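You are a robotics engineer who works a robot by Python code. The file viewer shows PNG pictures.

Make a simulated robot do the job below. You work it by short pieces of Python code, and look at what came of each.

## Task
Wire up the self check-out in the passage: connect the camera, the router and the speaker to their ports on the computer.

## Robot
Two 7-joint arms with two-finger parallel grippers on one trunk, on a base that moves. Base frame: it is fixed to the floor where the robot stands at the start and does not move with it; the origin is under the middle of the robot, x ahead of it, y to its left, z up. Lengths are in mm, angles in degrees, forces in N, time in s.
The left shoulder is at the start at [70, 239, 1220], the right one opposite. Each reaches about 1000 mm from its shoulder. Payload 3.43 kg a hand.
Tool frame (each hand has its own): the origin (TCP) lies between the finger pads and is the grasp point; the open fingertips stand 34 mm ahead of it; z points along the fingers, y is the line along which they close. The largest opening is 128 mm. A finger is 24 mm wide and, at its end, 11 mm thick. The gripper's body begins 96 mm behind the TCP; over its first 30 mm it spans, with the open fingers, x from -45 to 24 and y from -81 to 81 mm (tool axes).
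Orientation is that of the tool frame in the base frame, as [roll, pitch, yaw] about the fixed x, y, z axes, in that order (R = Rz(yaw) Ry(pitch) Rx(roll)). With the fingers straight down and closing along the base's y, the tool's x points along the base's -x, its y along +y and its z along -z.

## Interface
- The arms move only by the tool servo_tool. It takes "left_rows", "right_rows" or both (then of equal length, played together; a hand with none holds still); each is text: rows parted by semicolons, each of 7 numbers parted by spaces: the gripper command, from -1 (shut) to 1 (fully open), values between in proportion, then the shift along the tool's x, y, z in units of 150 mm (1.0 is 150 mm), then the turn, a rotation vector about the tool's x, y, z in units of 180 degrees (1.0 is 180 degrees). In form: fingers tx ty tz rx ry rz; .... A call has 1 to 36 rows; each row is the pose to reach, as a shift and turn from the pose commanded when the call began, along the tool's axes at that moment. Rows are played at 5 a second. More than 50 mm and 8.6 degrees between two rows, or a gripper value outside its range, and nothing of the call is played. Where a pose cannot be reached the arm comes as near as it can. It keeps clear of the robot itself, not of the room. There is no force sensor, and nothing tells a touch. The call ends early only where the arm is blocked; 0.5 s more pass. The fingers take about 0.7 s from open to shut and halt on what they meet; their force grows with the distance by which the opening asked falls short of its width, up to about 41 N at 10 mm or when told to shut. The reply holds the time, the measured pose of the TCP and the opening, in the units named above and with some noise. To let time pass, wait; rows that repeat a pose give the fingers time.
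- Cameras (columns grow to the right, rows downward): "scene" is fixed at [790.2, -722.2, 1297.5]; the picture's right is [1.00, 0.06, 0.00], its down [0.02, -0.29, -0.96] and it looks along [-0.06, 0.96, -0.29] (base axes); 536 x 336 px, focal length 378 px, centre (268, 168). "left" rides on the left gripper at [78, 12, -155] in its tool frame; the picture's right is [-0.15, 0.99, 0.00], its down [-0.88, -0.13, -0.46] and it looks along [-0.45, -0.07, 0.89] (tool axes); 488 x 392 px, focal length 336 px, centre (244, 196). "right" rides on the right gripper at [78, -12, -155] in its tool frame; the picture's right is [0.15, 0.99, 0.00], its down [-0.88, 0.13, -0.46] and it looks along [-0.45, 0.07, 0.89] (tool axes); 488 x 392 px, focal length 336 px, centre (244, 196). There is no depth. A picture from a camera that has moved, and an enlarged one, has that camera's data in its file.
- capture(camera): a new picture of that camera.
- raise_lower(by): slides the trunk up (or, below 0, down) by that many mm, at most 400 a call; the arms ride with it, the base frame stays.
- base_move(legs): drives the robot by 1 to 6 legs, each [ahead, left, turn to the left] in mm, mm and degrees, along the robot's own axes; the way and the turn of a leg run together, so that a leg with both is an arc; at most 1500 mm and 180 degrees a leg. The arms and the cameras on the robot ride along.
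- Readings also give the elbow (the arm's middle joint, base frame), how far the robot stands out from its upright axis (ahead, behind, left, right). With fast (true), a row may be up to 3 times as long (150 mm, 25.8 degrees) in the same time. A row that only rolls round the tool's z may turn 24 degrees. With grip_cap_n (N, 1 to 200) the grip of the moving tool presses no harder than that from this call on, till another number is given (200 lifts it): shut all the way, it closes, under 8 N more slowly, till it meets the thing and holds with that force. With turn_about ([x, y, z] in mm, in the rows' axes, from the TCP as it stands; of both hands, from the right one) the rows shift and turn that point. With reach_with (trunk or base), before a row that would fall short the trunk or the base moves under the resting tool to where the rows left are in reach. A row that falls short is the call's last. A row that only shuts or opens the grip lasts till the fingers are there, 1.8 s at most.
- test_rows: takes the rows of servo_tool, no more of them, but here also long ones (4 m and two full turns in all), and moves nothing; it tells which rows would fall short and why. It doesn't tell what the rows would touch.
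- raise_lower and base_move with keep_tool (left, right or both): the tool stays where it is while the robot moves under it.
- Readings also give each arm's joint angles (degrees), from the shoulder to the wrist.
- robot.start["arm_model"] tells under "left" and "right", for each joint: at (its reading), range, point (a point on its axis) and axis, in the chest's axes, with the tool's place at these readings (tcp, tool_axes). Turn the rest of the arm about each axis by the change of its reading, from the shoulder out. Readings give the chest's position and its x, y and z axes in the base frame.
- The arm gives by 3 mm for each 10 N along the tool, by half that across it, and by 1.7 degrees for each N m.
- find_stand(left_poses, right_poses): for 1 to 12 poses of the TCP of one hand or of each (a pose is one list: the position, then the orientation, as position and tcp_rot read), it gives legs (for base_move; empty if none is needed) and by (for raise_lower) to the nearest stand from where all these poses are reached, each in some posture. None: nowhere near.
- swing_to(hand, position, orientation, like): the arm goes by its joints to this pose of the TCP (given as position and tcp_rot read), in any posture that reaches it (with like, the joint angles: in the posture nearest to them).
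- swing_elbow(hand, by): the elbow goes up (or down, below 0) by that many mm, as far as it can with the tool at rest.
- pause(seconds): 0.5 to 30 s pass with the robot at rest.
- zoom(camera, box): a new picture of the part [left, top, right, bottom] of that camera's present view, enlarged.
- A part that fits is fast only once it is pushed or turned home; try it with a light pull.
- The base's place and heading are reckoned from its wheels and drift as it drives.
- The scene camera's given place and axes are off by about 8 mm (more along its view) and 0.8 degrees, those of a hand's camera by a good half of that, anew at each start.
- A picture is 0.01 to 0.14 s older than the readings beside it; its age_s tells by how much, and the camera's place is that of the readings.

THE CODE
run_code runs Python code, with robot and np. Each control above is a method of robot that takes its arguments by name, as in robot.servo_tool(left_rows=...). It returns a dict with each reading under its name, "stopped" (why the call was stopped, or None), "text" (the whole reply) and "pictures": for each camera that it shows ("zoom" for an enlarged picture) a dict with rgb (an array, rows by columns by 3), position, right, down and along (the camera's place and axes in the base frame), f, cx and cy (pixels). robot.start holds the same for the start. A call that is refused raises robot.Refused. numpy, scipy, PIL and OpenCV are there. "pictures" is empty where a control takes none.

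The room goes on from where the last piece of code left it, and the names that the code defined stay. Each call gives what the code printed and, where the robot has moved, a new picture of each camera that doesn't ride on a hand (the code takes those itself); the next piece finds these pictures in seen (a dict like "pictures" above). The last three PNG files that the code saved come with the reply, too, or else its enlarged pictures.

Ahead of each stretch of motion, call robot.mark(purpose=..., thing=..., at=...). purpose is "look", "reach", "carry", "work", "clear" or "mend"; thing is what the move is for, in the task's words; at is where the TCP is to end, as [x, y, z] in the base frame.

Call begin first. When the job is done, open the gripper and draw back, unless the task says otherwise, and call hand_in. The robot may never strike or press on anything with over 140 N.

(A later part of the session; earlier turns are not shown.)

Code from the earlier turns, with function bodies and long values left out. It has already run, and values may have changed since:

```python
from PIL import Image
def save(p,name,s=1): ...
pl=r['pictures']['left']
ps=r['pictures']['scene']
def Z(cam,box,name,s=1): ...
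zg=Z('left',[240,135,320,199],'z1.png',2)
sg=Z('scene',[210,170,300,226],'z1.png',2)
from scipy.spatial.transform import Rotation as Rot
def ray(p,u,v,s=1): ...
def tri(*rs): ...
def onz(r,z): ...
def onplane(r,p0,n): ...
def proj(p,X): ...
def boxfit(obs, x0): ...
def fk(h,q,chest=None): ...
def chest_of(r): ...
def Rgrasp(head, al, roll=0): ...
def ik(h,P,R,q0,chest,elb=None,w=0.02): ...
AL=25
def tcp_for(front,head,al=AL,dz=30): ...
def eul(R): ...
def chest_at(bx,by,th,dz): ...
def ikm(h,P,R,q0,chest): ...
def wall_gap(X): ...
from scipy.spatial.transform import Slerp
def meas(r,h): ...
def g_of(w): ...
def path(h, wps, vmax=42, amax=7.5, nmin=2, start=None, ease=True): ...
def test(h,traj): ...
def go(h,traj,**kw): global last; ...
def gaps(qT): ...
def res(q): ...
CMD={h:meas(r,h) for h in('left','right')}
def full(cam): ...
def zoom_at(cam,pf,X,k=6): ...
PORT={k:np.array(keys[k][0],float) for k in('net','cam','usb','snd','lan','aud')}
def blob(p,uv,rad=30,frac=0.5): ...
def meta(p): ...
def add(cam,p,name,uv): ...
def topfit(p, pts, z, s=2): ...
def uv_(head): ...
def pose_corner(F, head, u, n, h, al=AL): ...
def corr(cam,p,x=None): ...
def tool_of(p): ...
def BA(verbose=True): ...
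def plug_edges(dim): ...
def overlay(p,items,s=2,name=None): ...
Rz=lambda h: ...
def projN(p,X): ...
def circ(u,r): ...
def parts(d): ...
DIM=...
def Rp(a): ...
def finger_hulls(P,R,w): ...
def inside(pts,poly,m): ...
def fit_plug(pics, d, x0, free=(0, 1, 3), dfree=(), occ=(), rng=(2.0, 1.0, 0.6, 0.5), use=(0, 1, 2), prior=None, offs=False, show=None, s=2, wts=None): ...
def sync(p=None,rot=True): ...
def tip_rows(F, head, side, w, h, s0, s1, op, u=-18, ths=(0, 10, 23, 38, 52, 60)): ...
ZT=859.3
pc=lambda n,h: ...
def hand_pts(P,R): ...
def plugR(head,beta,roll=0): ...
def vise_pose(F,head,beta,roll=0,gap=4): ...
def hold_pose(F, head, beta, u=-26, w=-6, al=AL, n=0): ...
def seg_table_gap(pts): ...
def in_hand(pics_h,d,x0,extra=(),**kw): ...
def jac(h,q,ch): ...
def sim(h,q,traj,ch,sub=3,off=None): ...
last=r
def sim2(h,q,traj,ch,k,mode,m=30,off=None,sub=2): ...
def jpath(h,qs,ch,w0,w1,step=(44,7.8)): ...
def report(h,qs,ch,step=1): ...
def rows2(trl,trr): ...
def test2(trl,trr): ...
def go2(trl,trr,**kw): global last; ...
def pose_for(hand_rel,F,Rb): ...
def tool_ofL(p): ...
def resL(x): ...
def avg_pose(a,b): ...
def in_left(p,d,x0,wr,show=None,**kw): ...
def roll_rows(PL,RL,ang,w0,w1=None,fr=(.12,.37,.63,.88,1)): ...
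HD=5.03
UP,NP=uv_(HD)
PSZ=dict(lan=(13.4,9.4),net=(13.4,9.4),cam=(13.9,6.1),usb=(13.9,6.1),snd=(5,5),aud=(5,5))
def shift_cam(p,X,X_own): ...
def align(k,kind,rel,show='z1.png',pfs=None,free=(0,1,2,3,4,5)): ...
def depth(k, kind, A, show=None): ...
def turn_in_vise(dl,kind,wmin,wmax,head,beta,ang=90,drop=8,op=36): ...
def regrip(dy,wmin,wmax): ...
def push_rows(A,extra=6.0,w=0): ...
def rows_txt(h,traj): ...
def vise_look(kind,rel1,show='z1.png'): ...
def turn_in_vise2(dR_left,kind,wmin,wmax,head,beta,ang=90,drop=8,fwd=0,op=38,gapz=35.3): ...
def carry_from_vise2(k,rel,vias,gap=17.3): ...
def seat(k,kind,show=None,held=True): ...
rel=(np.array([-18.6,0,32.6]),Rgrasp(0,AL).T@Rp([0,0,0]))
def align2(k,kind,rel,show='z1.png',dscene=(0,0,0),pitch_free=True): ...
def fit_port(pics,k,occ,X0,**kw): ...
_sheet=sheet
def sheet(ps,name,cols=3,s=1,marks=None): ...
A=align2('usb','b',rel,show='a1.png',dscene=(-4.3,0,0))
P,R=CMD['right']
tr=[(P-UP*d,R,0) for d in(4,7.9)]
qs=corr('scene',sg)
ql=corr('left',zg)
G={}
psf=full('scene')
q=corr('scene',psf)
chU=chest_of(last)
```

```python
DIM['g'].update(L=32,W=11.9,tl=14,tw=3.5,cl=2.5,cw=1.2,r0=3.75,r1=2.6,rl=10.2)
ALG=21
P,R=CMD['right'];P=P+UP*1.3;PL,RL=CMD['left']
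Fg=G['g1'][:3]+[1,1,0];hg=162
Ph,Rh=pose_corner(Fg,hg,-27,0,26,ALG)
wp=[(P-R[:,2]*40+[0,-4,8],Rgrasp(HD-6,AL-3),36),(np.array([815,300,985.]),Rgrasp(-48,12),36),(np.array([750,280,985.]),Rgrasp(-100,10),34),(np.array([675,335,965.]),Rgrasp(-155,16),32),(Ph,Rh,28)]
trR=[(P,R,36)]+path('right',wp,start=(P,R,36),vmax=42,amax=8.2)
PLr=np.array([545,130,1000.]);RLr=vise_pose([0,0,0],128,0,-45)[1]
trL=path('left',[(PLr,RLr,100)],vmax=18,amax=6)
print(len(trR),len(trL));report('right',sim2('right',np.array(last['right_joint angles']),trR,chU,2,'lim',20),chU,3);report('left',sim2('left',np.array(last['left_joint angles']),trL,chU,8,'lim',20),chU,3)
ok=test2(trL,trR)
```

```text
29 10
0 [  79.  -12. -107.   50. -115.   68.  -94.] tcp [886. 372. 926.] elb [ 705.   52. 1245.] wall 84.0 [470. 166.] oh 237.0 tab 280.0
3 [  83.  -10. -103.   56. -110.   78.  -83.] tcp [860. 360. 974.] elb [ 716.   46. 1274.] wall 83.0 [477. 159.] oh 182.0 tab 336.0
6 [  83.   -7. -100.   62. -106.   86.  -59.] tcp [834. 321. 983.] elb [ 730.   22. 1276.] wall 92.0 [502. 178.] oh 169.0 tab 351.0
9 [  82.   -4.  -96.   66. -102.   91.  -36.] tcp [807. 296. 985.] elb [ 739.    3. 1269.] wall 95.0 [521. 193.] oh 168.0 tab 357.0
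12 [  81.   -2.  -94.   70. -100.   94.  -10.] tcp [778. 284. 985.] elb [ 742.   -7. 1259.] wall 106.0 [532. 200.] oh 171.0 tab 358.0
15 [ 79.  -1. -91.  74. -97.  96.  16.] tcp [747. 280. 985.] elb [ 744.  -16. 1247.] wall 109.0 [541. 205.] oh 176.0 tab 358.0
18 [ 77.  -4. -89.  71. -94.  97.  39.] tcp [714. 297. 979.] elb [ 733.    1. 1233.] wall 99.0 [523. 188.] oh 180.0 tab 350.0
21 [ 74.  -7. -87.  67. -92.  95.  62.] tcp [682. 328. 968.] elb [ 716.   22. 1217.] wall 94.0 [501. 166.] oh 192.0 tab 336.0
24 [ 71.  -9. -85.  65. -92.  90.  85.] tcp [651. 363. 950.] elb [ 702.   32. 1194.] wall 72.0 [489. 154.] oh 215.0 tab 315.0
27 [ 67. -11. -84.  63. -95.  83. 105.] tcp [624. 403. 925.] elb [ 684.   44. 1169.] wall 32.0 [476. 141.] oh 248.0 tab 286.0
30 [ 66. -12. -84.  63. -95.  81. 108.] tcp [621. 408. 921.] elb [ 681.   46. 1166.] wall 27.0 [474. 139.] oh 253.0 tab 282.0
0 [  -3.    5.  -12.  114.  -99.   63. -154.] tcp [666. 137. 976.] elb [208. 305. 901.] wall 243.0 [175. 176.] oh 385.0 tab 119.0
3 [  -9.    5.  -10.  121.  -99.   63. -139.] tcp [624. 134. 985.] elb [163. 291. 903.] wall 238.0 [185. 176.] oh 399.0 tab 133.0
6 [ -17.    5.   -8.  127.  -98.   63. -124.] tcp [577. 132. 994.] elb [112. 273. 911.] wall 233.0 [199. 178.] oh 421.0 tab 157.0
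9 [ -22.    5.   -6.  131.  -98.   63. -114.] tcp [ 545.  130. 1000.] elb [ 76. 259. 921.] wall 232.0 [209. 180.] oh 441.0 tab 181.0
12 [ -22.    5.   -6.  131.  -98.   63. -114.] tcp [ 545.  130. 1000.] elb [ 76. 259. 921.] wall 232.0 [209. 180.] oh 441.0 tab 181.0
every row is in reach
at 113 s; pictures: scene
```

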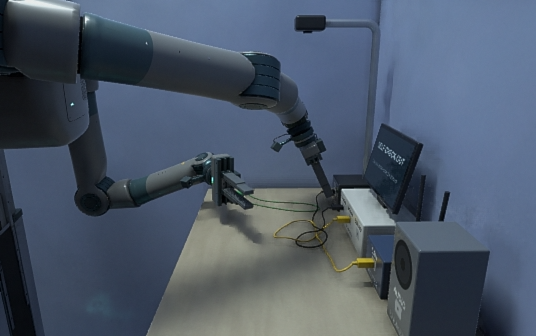

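```python
robot.mark(purpose='reach',thing='speaker audio cable plug (first end)',at=[float(x) for x in Ph])
go2(trL,trR)
pf=full('right');z=zoom_at('right',corr('right',pf),Fg-10*uv_(hg)[0],3.3);qz=corr('right',z)
P,R=tool_of(pf);occ=finger_hulls(P,R,28)
x,d,e,off=fit_plug([qz],DIM['g'],[*Fg[:2],865.3,hg,0,0],free=(0,1,3),occ=occ,rng=(5,4,3,2,1,.6),use=(0,2),show='z1.png');print(x,e,P-CMD['right'][0])
print(fit_plug([qz],DIM['g'],x,free=(0,1,2,3),occ=occ,rng=(1,.6),use=(0,2))[0])
seat('usb','b','z2.png',held=False);save(pf,'z3.png',2)
```

```text
t 119.3 stopped None chest [220.2, 23.5, 1328.1]
left [ 545.4  129.7 1001.4] err [ 0.4 -0.3  1.4] rot [-0.4  0.1 -0.1] w 100.4 q [ -22.    4.   -6.  132.  -98.   64. -114.] elb [ 76. 255. 919.]
right [621.3 410.1 923. ] err [0.5 1.6 1.7] rot [ 0.2 -0.2  0.1] w 28.1 q [ 67. -12. -85.  63. -95.  81. 108.] elb [ 682.   45. 1169.]
[594.7 417.4 865.3 161.8   0.    0. ] 0.07455924451075771 [ 0.3  1.4 -1.3]
[594.3 417.5 864.9 161.8   0.    0. ]
usb front - face 0.45, dz 0.25
at 119 s; pictures: scene, z1.png, z2.png, z3.png
```

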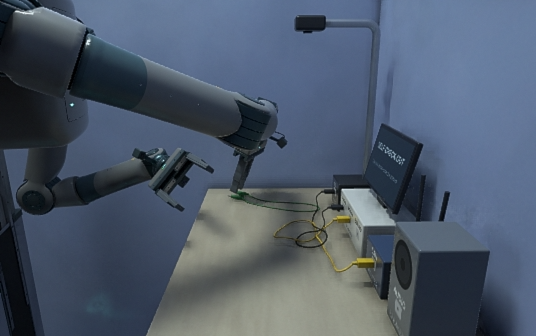

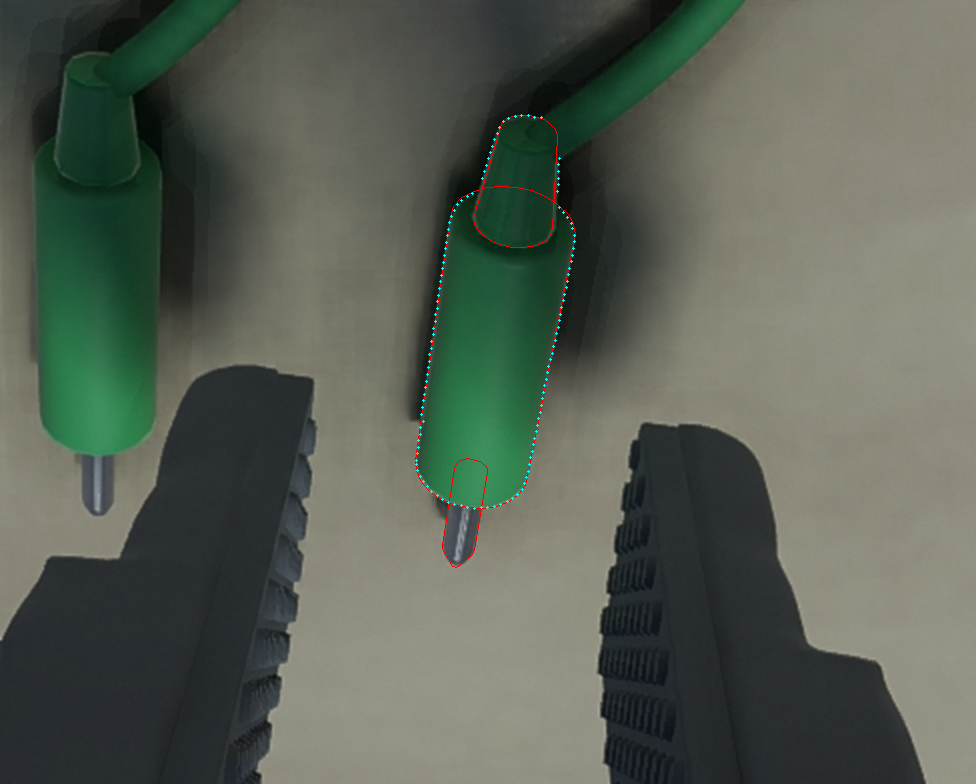

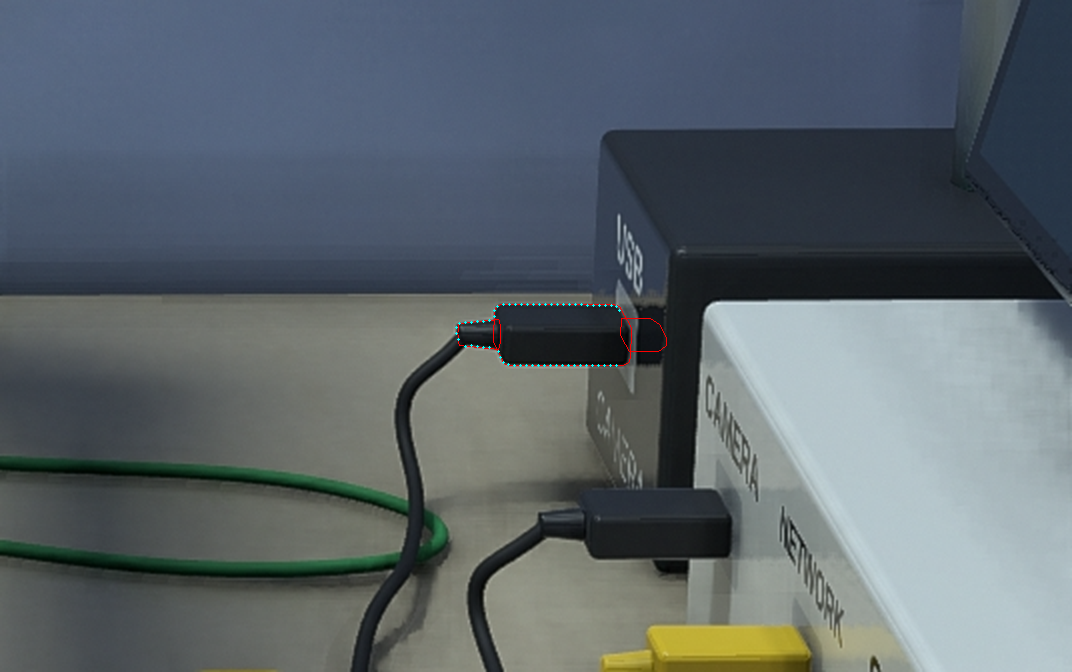

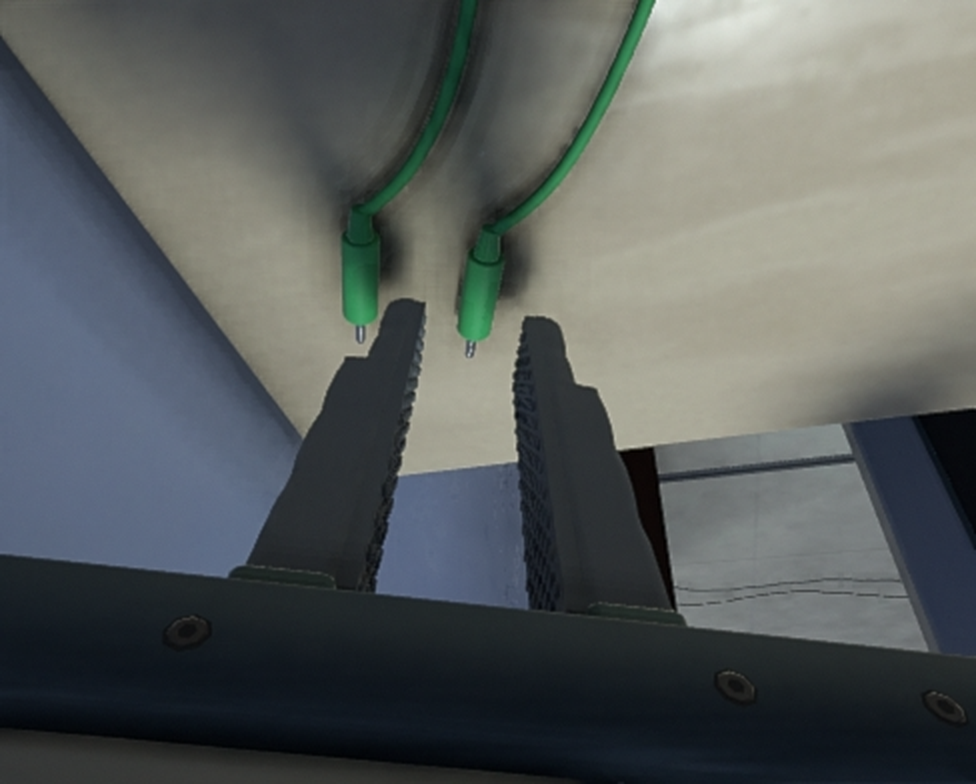

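```python
F=x[:3]-[0.4,1.4,0];hd=x[3]
Pg,Rg=pose_corner(F,hd,-26.5,0,1.0,ALG)
tr=path('right',[(Pg,Rg,22)],vmax=11,nmin=4)+[(Pg,Rg,0)]
robot.mark(purpose='reach',thing='speaker audio cable plug (first end)',at=[float(v) for v in Pg])
go('right',tr)
pf=full('right');z=zoom_at('right',corr('right',pf),x[:3]-12*uv_(hd)[0],3.3)
h1=in_hand([z],DIM['g'],x,free=(0,1,3),rng=(2,1.5,1,.6),use=(0,2),show='z1.png')
psf=full('scene');zs=zoom_at('scene',corr('scene',psf),x[:3]+[20,0,10],6);save(zs,'z2.png',2)
```

```text
t 121.2 stopped None | pos [619.2 409.3 895.4] err [-1.2  1.9 -0.9] rot err [-0.1  0.2 -0.1] w 10.0 
 q [64.9, -12.1, -86.0, 61.0, -95.9, 79.5, 107.0] elb [673.7, 45.8, 1155.6] chest [220.1, 23.5, 1328.1]
plug [592.9 418.2 865.3 162.6   0.    0. ] res 0.108 in tool [-15.2   0.2  39.3]
at 121 s; pictures: scene, z1.png, z2.png
```

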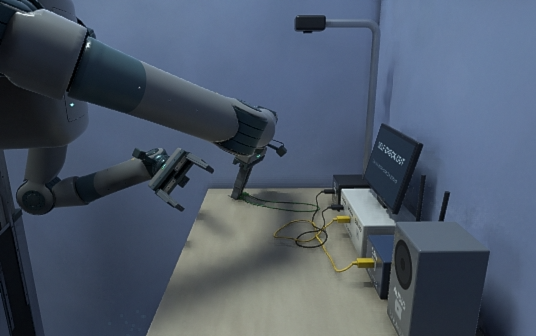

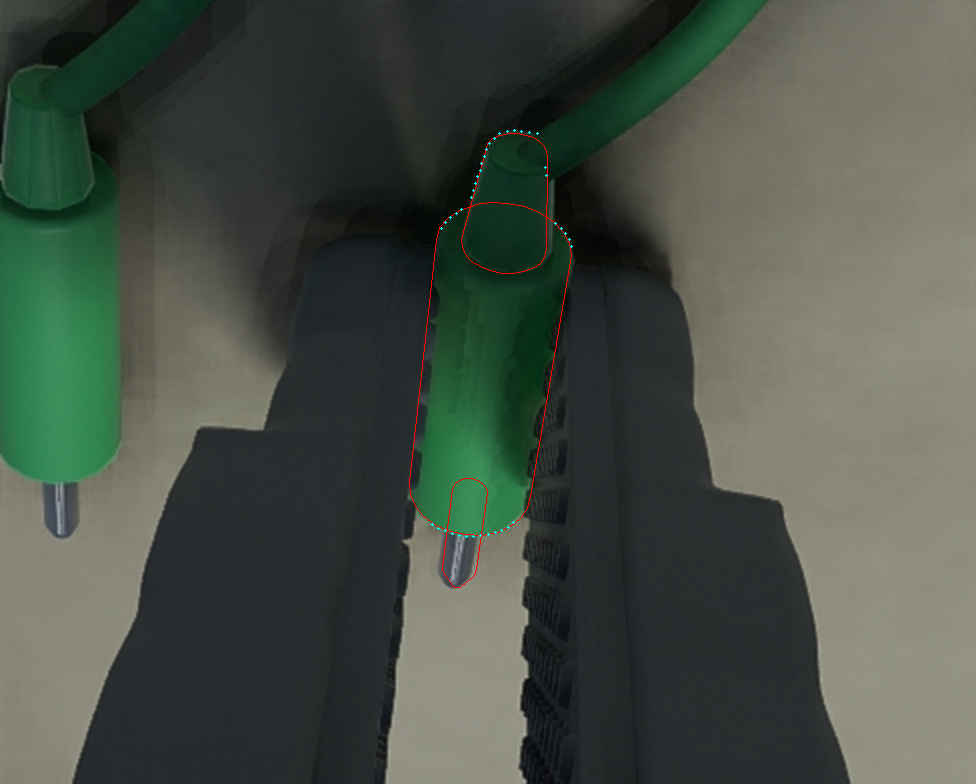

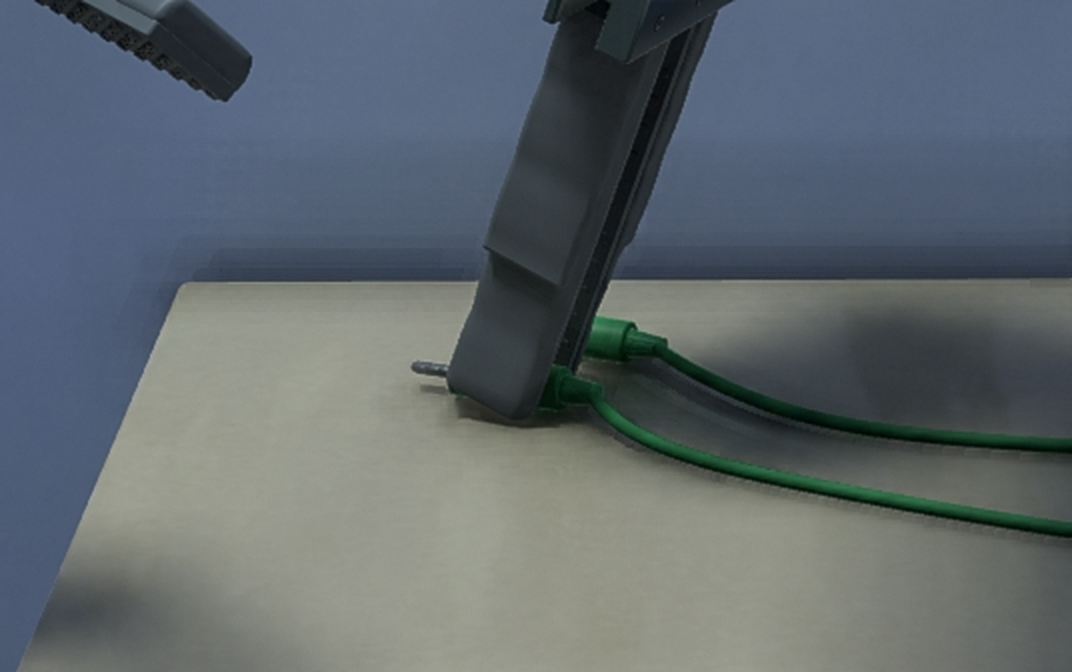

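```python
relg=(np.array([-14.8,0,38.9]),Rgrasp(0,ALG).T)
P,R=CMD['right']
vias=[([650,340,935],180,0),([720,200,955],235,-7),([770,50,958],290,-8),([850,-100,945],345,-2)]
wp=[(P+[6,-10,35],Rz(3)@R,0)]+[(*pose_for(relg,F_,plugR(h_,b_)),0) for F_,h_,b_ in vias]
trR=path('right',wp,amax=8.2)
Pp,Rp_=pose_for(relg,PORT['aud']-22*UP,plugR(HD,0))
print(len(trR));report('right',sim2('right',np.array(last['right_joint angles']),trR+path('right',[(Pp,Rp_,0)],start=trR[-1]),chU,2,'lim',20),chU,4)
if 'fall short' not in test('right',trR)['text']:
    robot.mark(purpose='carry',thing='speaker audio cable plug to the speaker AUDIO port',at=[float(x) for x in Pp])
    go('right',trR)
    zs=robot.zoom(camera='scene',box=[190,170,420,320])['pictures']['zoom'];save(zs,'z2.png',2.5)
    save(full('left'),'z1.png',2)
```

```text
26
0 [ 66. -12. -86.  62. -95.  81. 106.] tcp [621. 405. 910.] elb [ 680.   44. 1163.] wall 30.0 [476. 142.] oh 263.0 tab 271.0
4 [ 73.  -3. -84.  68. -89.  92.  81.] tcp [689. 320. 972.] elb [ 728.   -6. 1206.] wall 117.0 [530. 198.] oh 192.0 tab 334.0
8 [ 76.   3. -87.  76. -91.  98.  53.] tcp [722. 255. 986.] elb [ 751.  -44. 1229.] wall 159.0 [569. 235.] oh 188.0 tab 354.0
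12 [ 79.  11. -92.  90. -94.  98.  27.] tcp [742. 181. 991.] elb [ 771. -103. 1249.] wall 202.0 [630. 293.] oh 220.0 tab 361.0
16 [  82.   22.  -96.  105. -100.   96.    0.] tcp [757.  95. 992.] elb [ 783. -185. 1269.] wall 288.0 [714. 378.] oh 287.0 tab 363.0
20 [  85.   35. -102.  117. -110.   92.  -30.] tcp [783.   5. 989.] elb [ 775. -280. 1289.] wall 384.0 [807. 476.] oh 367.0 tab 357.0
24 [  87.   50. -109.  123. -121.   81.  -65.] tcp [820. -84. 978.] elb [ 737. -384. 1304.] wall 517.0 [909. 587.] oh 470.0 tab 342.0
28 [  87.   57. -112.  117. -125.   69.  -87.] tcp [ 869. -137.  957.] elb [ 707. -433. 1305.] wall 582.0 [956. 660.] oh 531.0 tab 319.0
32 [  87.   62. -114.  109. -123.   57. -106.] tcp [ 914. -182.  936.] elb [ 688. -458. 1304.] wall 640.0 [979. 721.] oh 586.0 tab 297.0
every row is in reach
t 127.3 stopped None | pos [825.9 -93.7 977.8] err [ 1.6 -0.6  0.8] rot err [ 0.1 -0.4 -0. ] w 10.0 
 q [85.3, 52.0, -106.5, 124.2, -122.9, 81.4, -68.4] elb [728.9, -400.8, 1296.4] chest [219.8, 19.8, 1327.6]
at 127 s; pictures: scene, z2.png, z1.png
```

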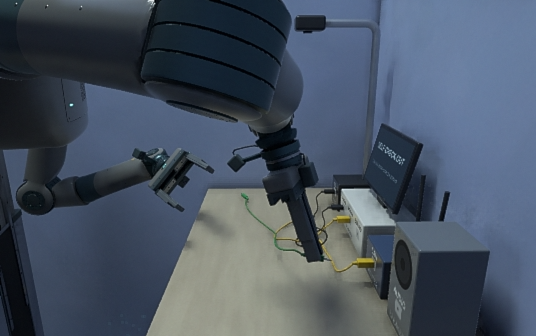

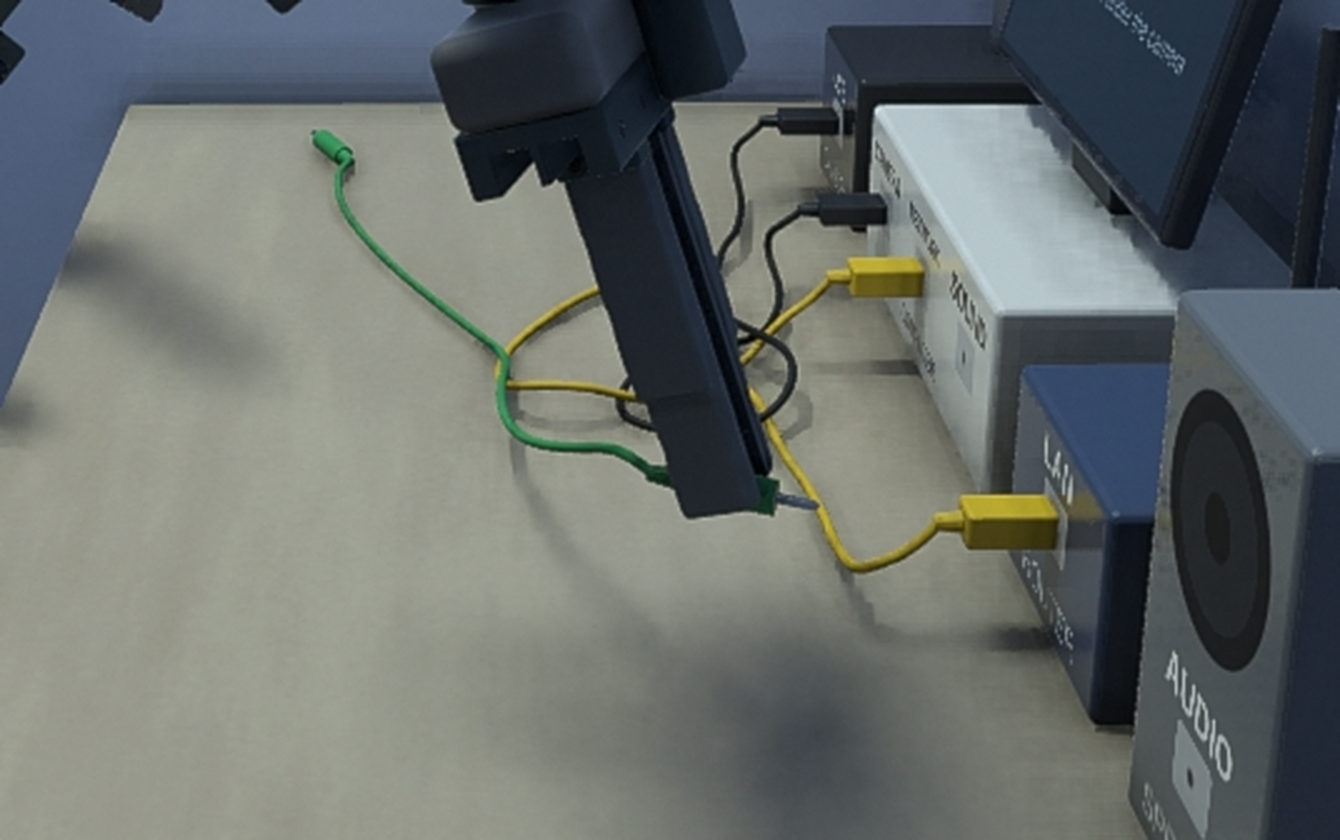

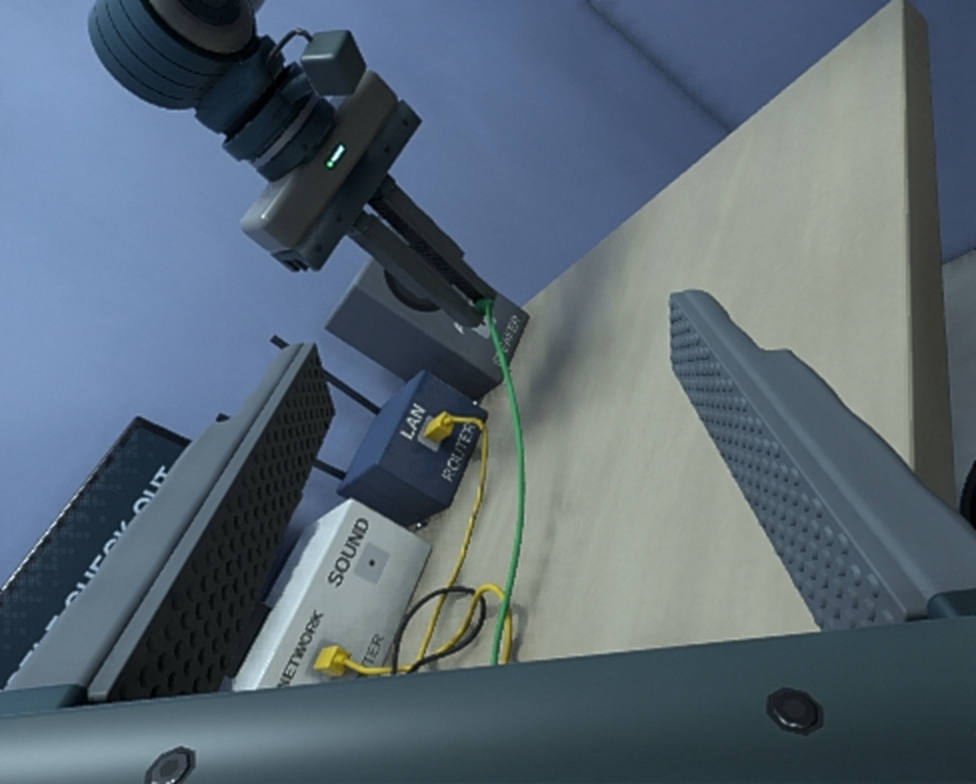

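```python
tr=path('right',[(*pose_for(relg,PORT['aud']-45*UP+[0,8,9],plugR(HD-3,-.5)),0),(Pp,Rp_,0)],vmax=28)
if 'fall short' not in test('right',tr)['text']:
    go('right',tr)
    PSZ['aud']=PSZ['snd']=(4.9,4.9)
    A=align2('aud','g',relg,show='a1.png')
    zs=robot.zoom(camera='scene',box=[190,170,420,320])['pictures']['zoom'];save(zs,'z2.png',2.5)
```

```text
every row is in reach
t 130.2 stopped None | pos [ 913.7 -180.5  936.3] err [-0.7  1.   0.1] rot err [ 0.2  0.  -0.3] w 10.0 
 q [84.9, 62.2, -111.0, 109.9, -123.7, 59.2, -105.9] elb [687.4, -461.2, 1290.4] chest [219.9, 19.4, 1328.0]
tip - port (u,n,z) [-9.37, -0.04, 0.55] ray miss [0.18, 0.18] | hand only [-8.71, 0.03, 0.22] scene only [-9.27, 0.45, 0.01] ypr [ 4.8 -0.5  0.1] port [-0.   0.4  0.2] [32] in tool [-15.  -0.  39.]
at 130 s; pictures: scene, a1.png, z2.png
```

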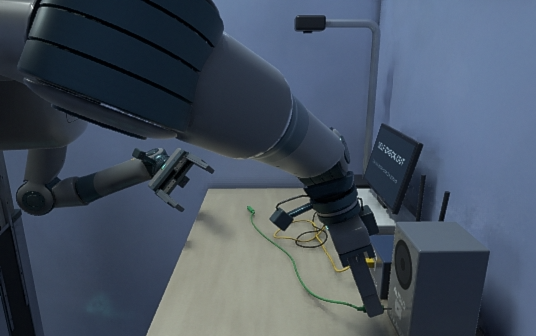

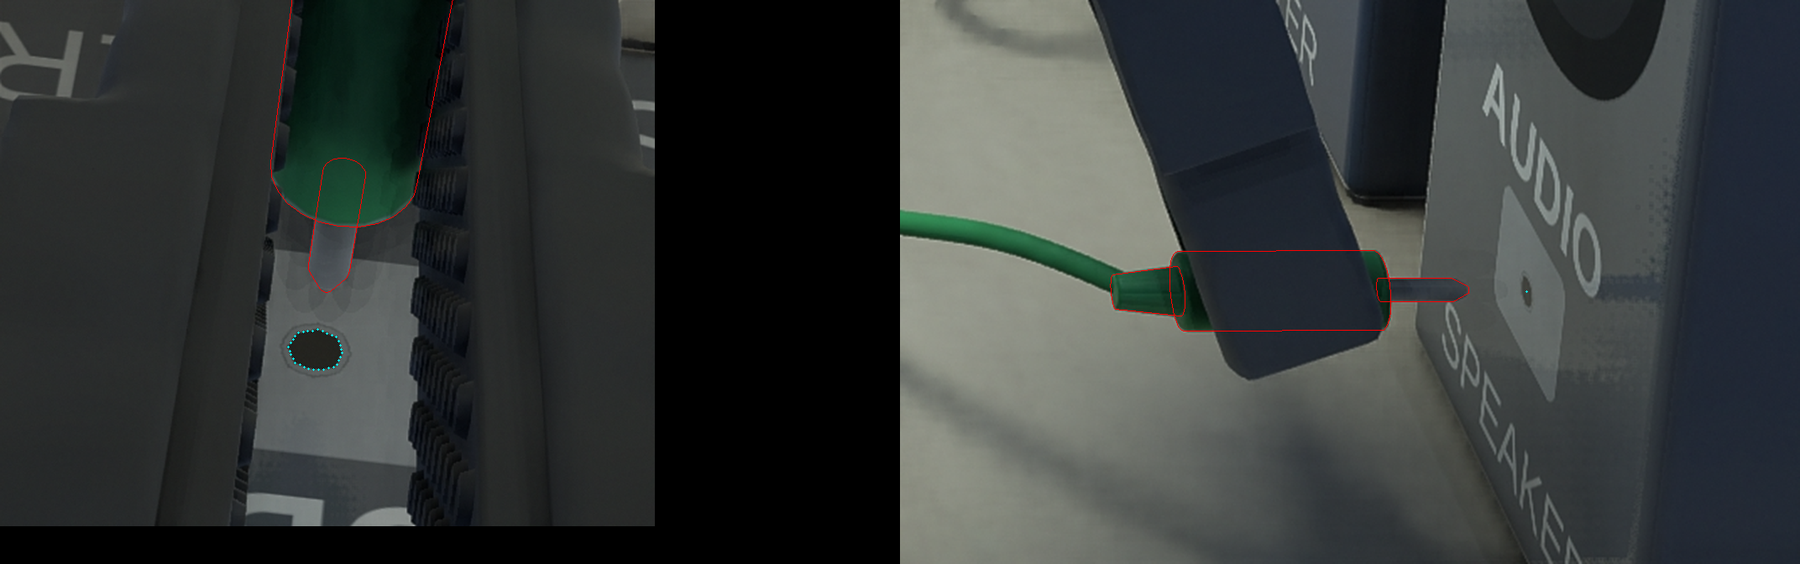

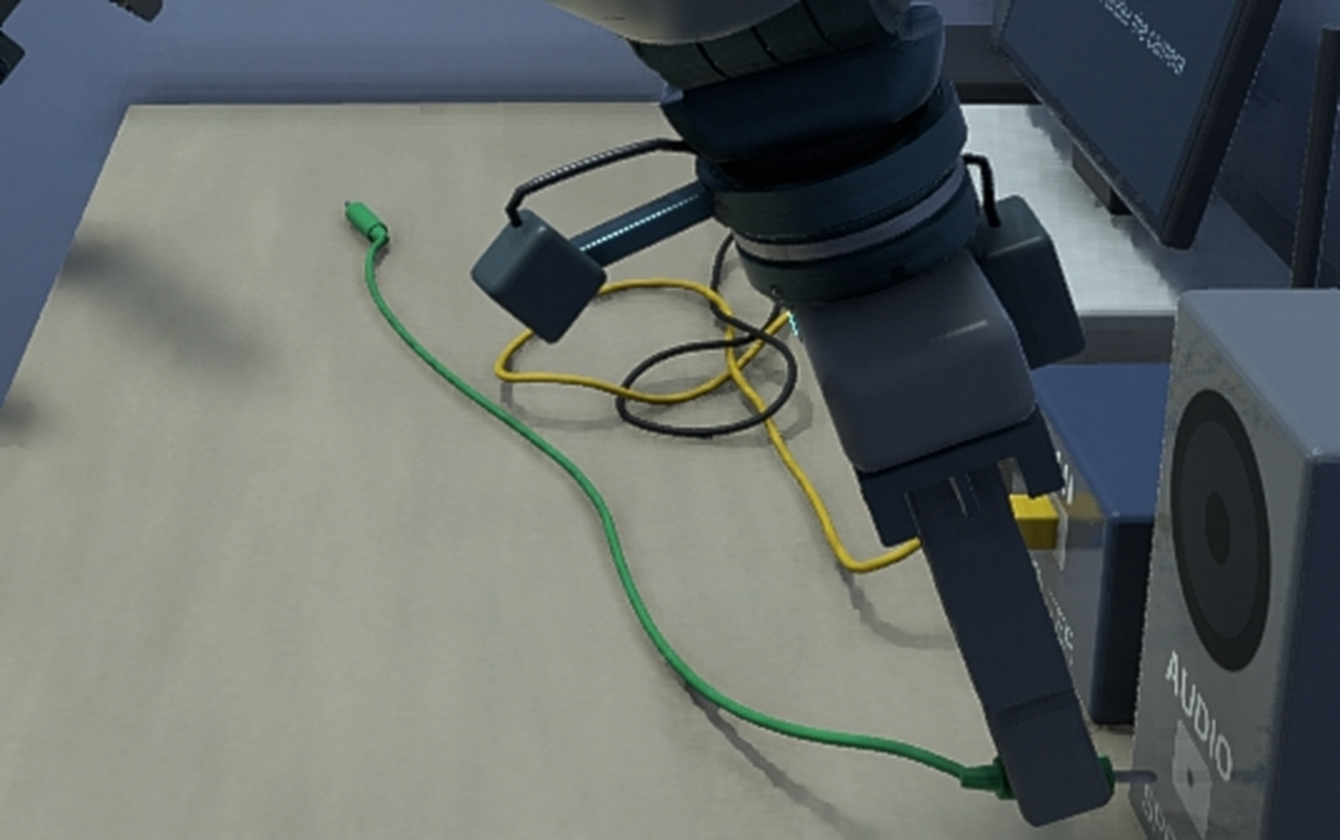

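```python
A['tip']=A['tip']-[0,0,0.15]
tr=push_rows(A,5.5)
robot.mark(purpose='work',thing='speaker audio cable plug into the speaker AUDIO port',at=[float(x) for x in tr[-1][0]])
go('right',tr)
s0=seat('aud','g','z1.png')
pf=full('right');save(zoom_at('right',corr('right',pf),PORT['aud']-12*UP,4),'z2.png',2)
```

```text
t 132.2 stopped None | pos [ 937.3 -179.4  936.1] err [-5.8 -0.5  0.3] rot err [-0.1  0.7 -0.6] w 10.0 
 q [85.0, 59.9, -110.4, 104.4, -120.0, 58.3, -109.9] elb [695.5, -449.4, 1295.4] chest [217.5, 19.1, 1327.9]
aud front - face -0.47, dz 0.31
at 132 s; pictures: scene, z1.png, z2.png
```

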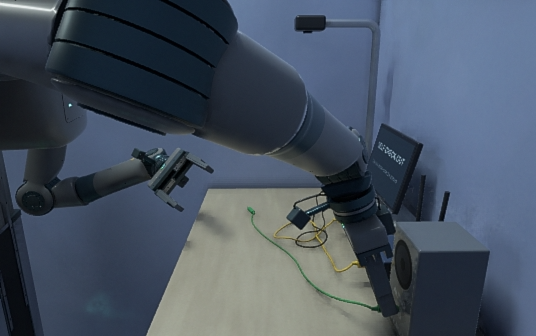

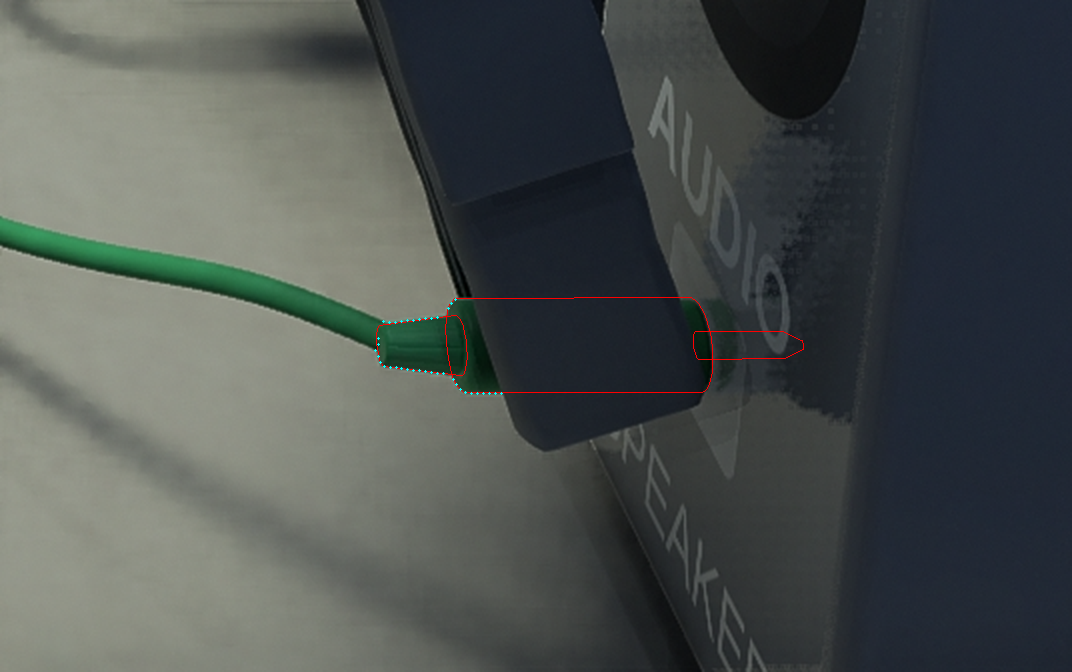

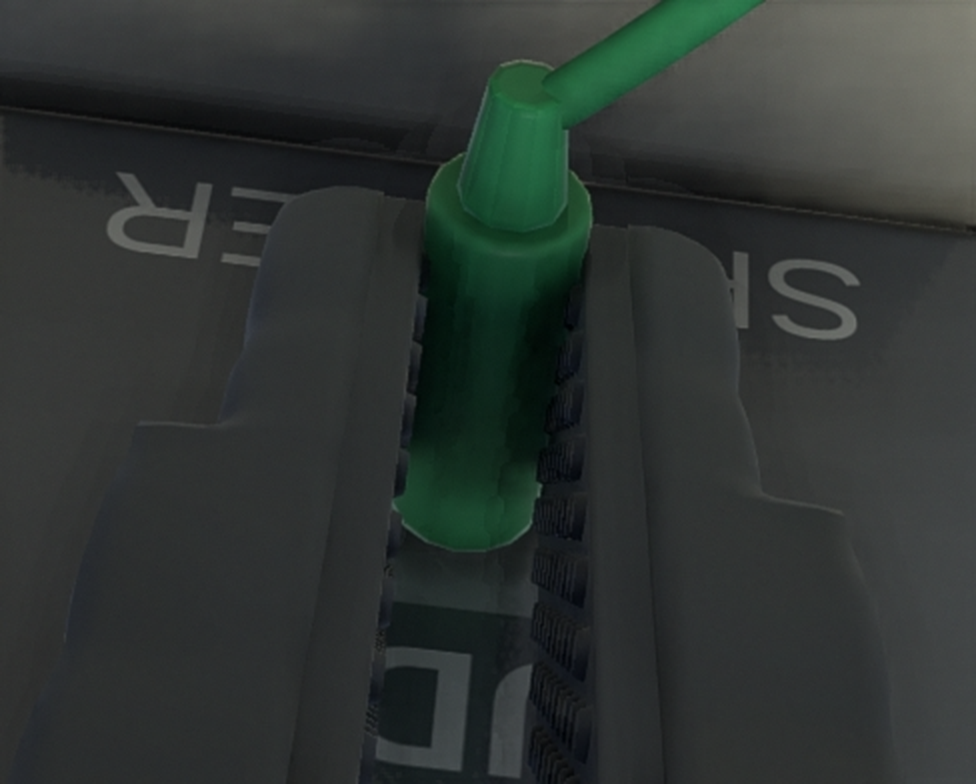

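```python
P,R=CMD['right'];tr=[(P+UP*d,R,0) for d in(1.3,1.3,-3,-7.2)]
robot.mark(purpose='work',thing='speaker audio cable plug: press home and light pull',at=[float(x) for x in tr[-1][0]])
go('right',tr);seat('aud','g')
psf=full('scene');sg2=corr('scene',zoom_at('scene',psf,(251,211),6));save(sg2,'z1.png',2)
```

```text
t 133.3 stopped None | pos [ 937.  -179.4  935.7] err [ 1.1  0.2 -0.1] rot err [-0.1  0.1 -0.4] w 10.0 
 q [84.8, 60.3, -110.3, 105.4, -121.4, 58.4, -108.8] elb [696.9, -448.9, 1295.9] chest [219.9, 18.4, 1328.0]
aud front - face 0.42, dz -0.33
at 133 s; pictures: scene, z1.png
```

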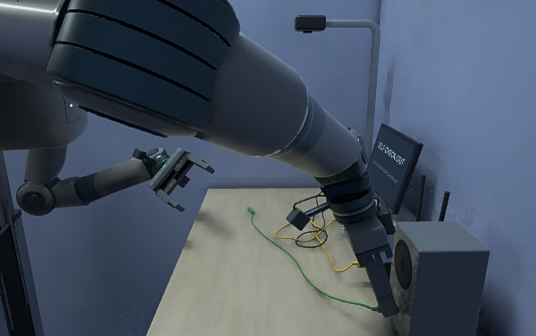

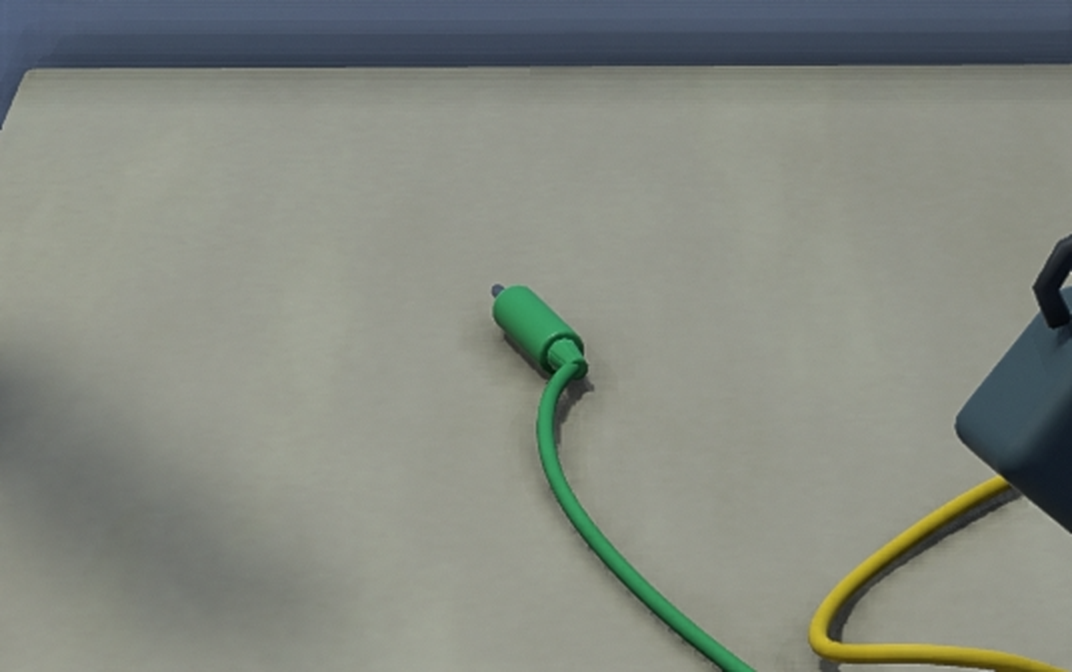

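```python
a=onz(ray(sg2,495,288,2),865.3);b=onz(ray(sg2,574,368,2),865.3);d=a-b;h=np.degrees(np.arctan2(d[1],d[0]));F=b+42.2*d/np.linalg.norm(d)
x=fit_plug([sg2],DIM['g'],[*F,h,0,0],free=(0,1,3),rng=(3,2,1,.6),use=(0,2),show='z1.png')[0];print(x,np.linalg.norm(d));xg2=x
FL=Rz(180)
def pose_cornerF(*a,**k):
    P,R=pose_corner(*a,**k);return P,R@FL
P,R=CMD['right'];P=P+UP*1.2
Ph,Rh=pose_cornerF(x[:3],x[3],-26.5,0,26,ALG)
sl=Slerp([0,1],Rot.from_matrix([R,Rh]))
wp=[(P-R[:,2]*42+[-6,0,4],R,32),(np.array([830,-30,1000.]),sl(.35).as_matrix(),32),(Ph+[40,-90,55],sl(.85).as_matrix(),30),(Ph,Rh,28)]
trR=[(P,R,32)]+path('right',wp,start=(P,R,32),vmax=44,amax=8.2)
qs_=sim2('right',np.array(last['right_joint angles']),trR,chU,2,'lim',20);print(len(trR));report('right',qs_,chU,3);test('right',trR)
relF=(FL@np.array([-14.8,0,38.9]),FL@Rgrasp(0,ALG).T)
Pp,Rp_=pose_for(relF,PORT['snd']+6*UP,plugR(HD,0));s=ik('right',Pp,Rp_,np.r_[qs_[-1][:6],80],chU,elb=np.array([770,-250,1250.]));print(s)
H=hand_pts(Pp,Rp_);print('hand max u',((H[:8]-PORT['snd'])@UP).max(),'camera',H[12:14])
q=corr('scene',ps)
for uv in((394,213),(423,145)):print('monitor',onplane(ray(q,*uv),[0,60,0],np.array([0,1,0])))
```

```text
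[663.  315.9 865.3 117.6   0.    0. ] 54.29413564538206
17
0 [  84.   60. -110.  104. -121.   57. -110.] tcp [ 937. -179.  936.] elb [ 694. -450. 1296.] wall 640.0 [971. 721.] oh 588.0 tab 297.0
3 [  89.   62. -108.  114. -115.   66. -101.] tcp [ 893. -161.  989.] elb [ 687. -460. 1317.] wall 616.0 [981. 700.] oh 541.0 tab 355.0
6 [  88.   49. -104.  115. -107.   73.  -76.] tcp [ 838.  -45. 1000.] elb [ 740. -380. 1314.] wall 498.0 [905. 588.] oh 431.0 tab 373.0
9 [  85.   37.  -99.  113. -100.   73.  -52.] tcp [779.  70. 995.] elb [ 772. -291. 1293.] wall 378.0 [818. 486.] oh 331.0 tab 370.0
12 [ 80.  24. -96. 106. -98.  69. -30.] tcp [723. 185. 980.] elb [ 780. -201. 1255.] wall 267.0 [729. 393.] oh 266.0 tab 349.0
15 [  73.   13.  -95.   96. -102.   64.  -18.] tcp [681. 280. 930.] elb [ 763. -124. 1202.] wall 182.0 [650. 315.] oh 281.0 tab 292.0
18 [  72.   12.  -95.   95. -103.   63.  -17.] tcp [676. 292. 921.] elb [ 759. -115. 1194.] wall 173.0 [641. 306.] oh 288.0 tab 282.0
every row is in reach
(array([  78.3,   29.2,  -99.5,   94. , -123.2,   73.2,   86.1]), np.float64(0.006165897742879914), array([ 775.5, -238.7, 1246.1]))
hand max u -33.75489646988663 camera [[ 955.8  128.  1123.2]
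 [ 962.8   48.3 1123.2]]
monitor [1007.7   60.   972.7]
monitor [1050.6   60.  1122.7]
at 133 s; pictures: scene, z1.png
```

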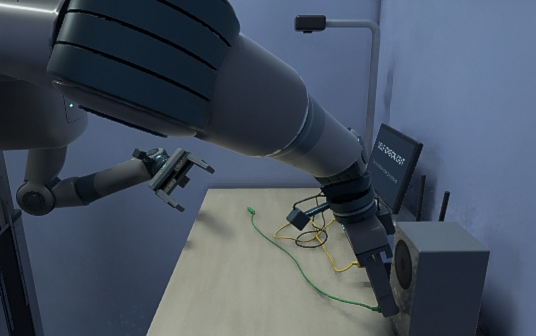

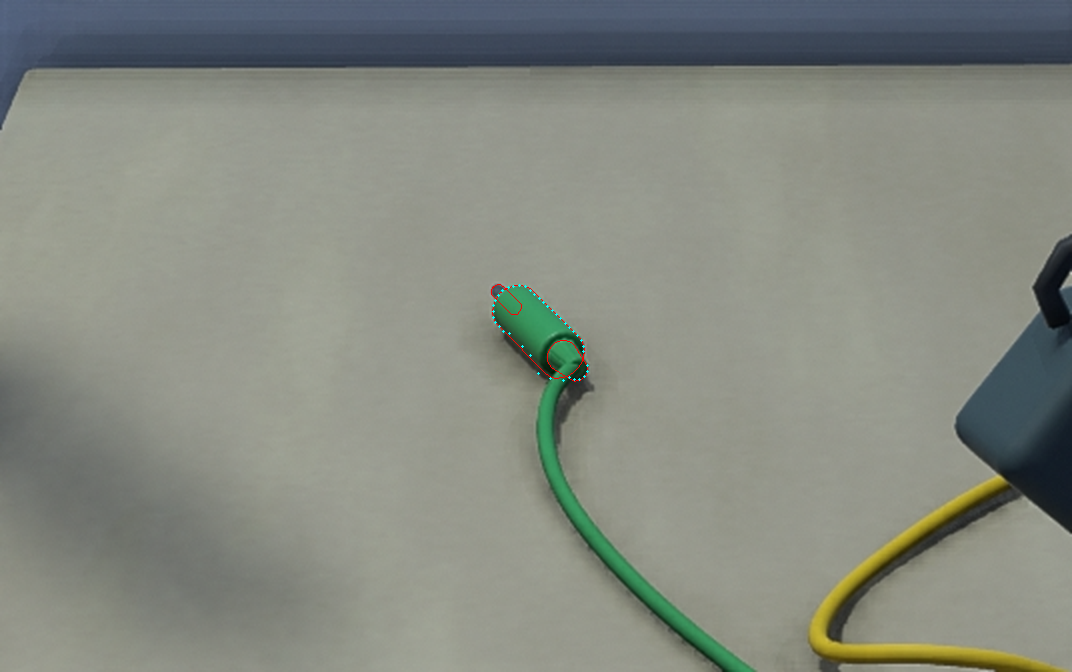

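```python
robot.mark(purpose='reach',thing='speaker audio cable plug (second end)',at=[float(v) for v in Ph])
go('right',trR)
pf=full('right');z=zoom_at('right',corr('right',pf),xg2[:3]-12*uv_(xg2[3])[0],2.6);qz=corr('right',z)
P,R=tool_of(pf);occ=finger_hulls(P,R,28)
x,d,e,off=fit_plug([qz],DIM['g'],xg2,free=(0,1,3),occ=occ,rng=(5,4,3,2,1,.6),use=(0,2),show='z1.png');print(x,e,P-CMD['right'][0])
print(fit_plug([qz],DIM['g'],x,free=(0,1,2,3),occ=occ,rng=(1,.6),use=(0,2))[0])
seat('aud','g','z2.png',held=False);
```

```text
t 138.1 stopped None | pos [675.6 292.1 919. ] err [-0.2  0.5 -2.3] rot err [-0.   0.   0.1] w 27.6 
 q [72.0, 12.1, -95.5, 95.2, -103.0, 62.4, -16.2] elb [758.0, -117.2, 1197.6] chest [221.1, 21.3, 1329.4]
[664.3 318.1 865.3 118.3   0.    0. ] 0.08985065616659837 [ 2.4 -1.  -1.4]
[664.3 318.1 863.9 118.2   0.    0. ]
aud front - face 0.36, dz -0.20
at 138 s; pictures: scene, z1.png, z2.png
```

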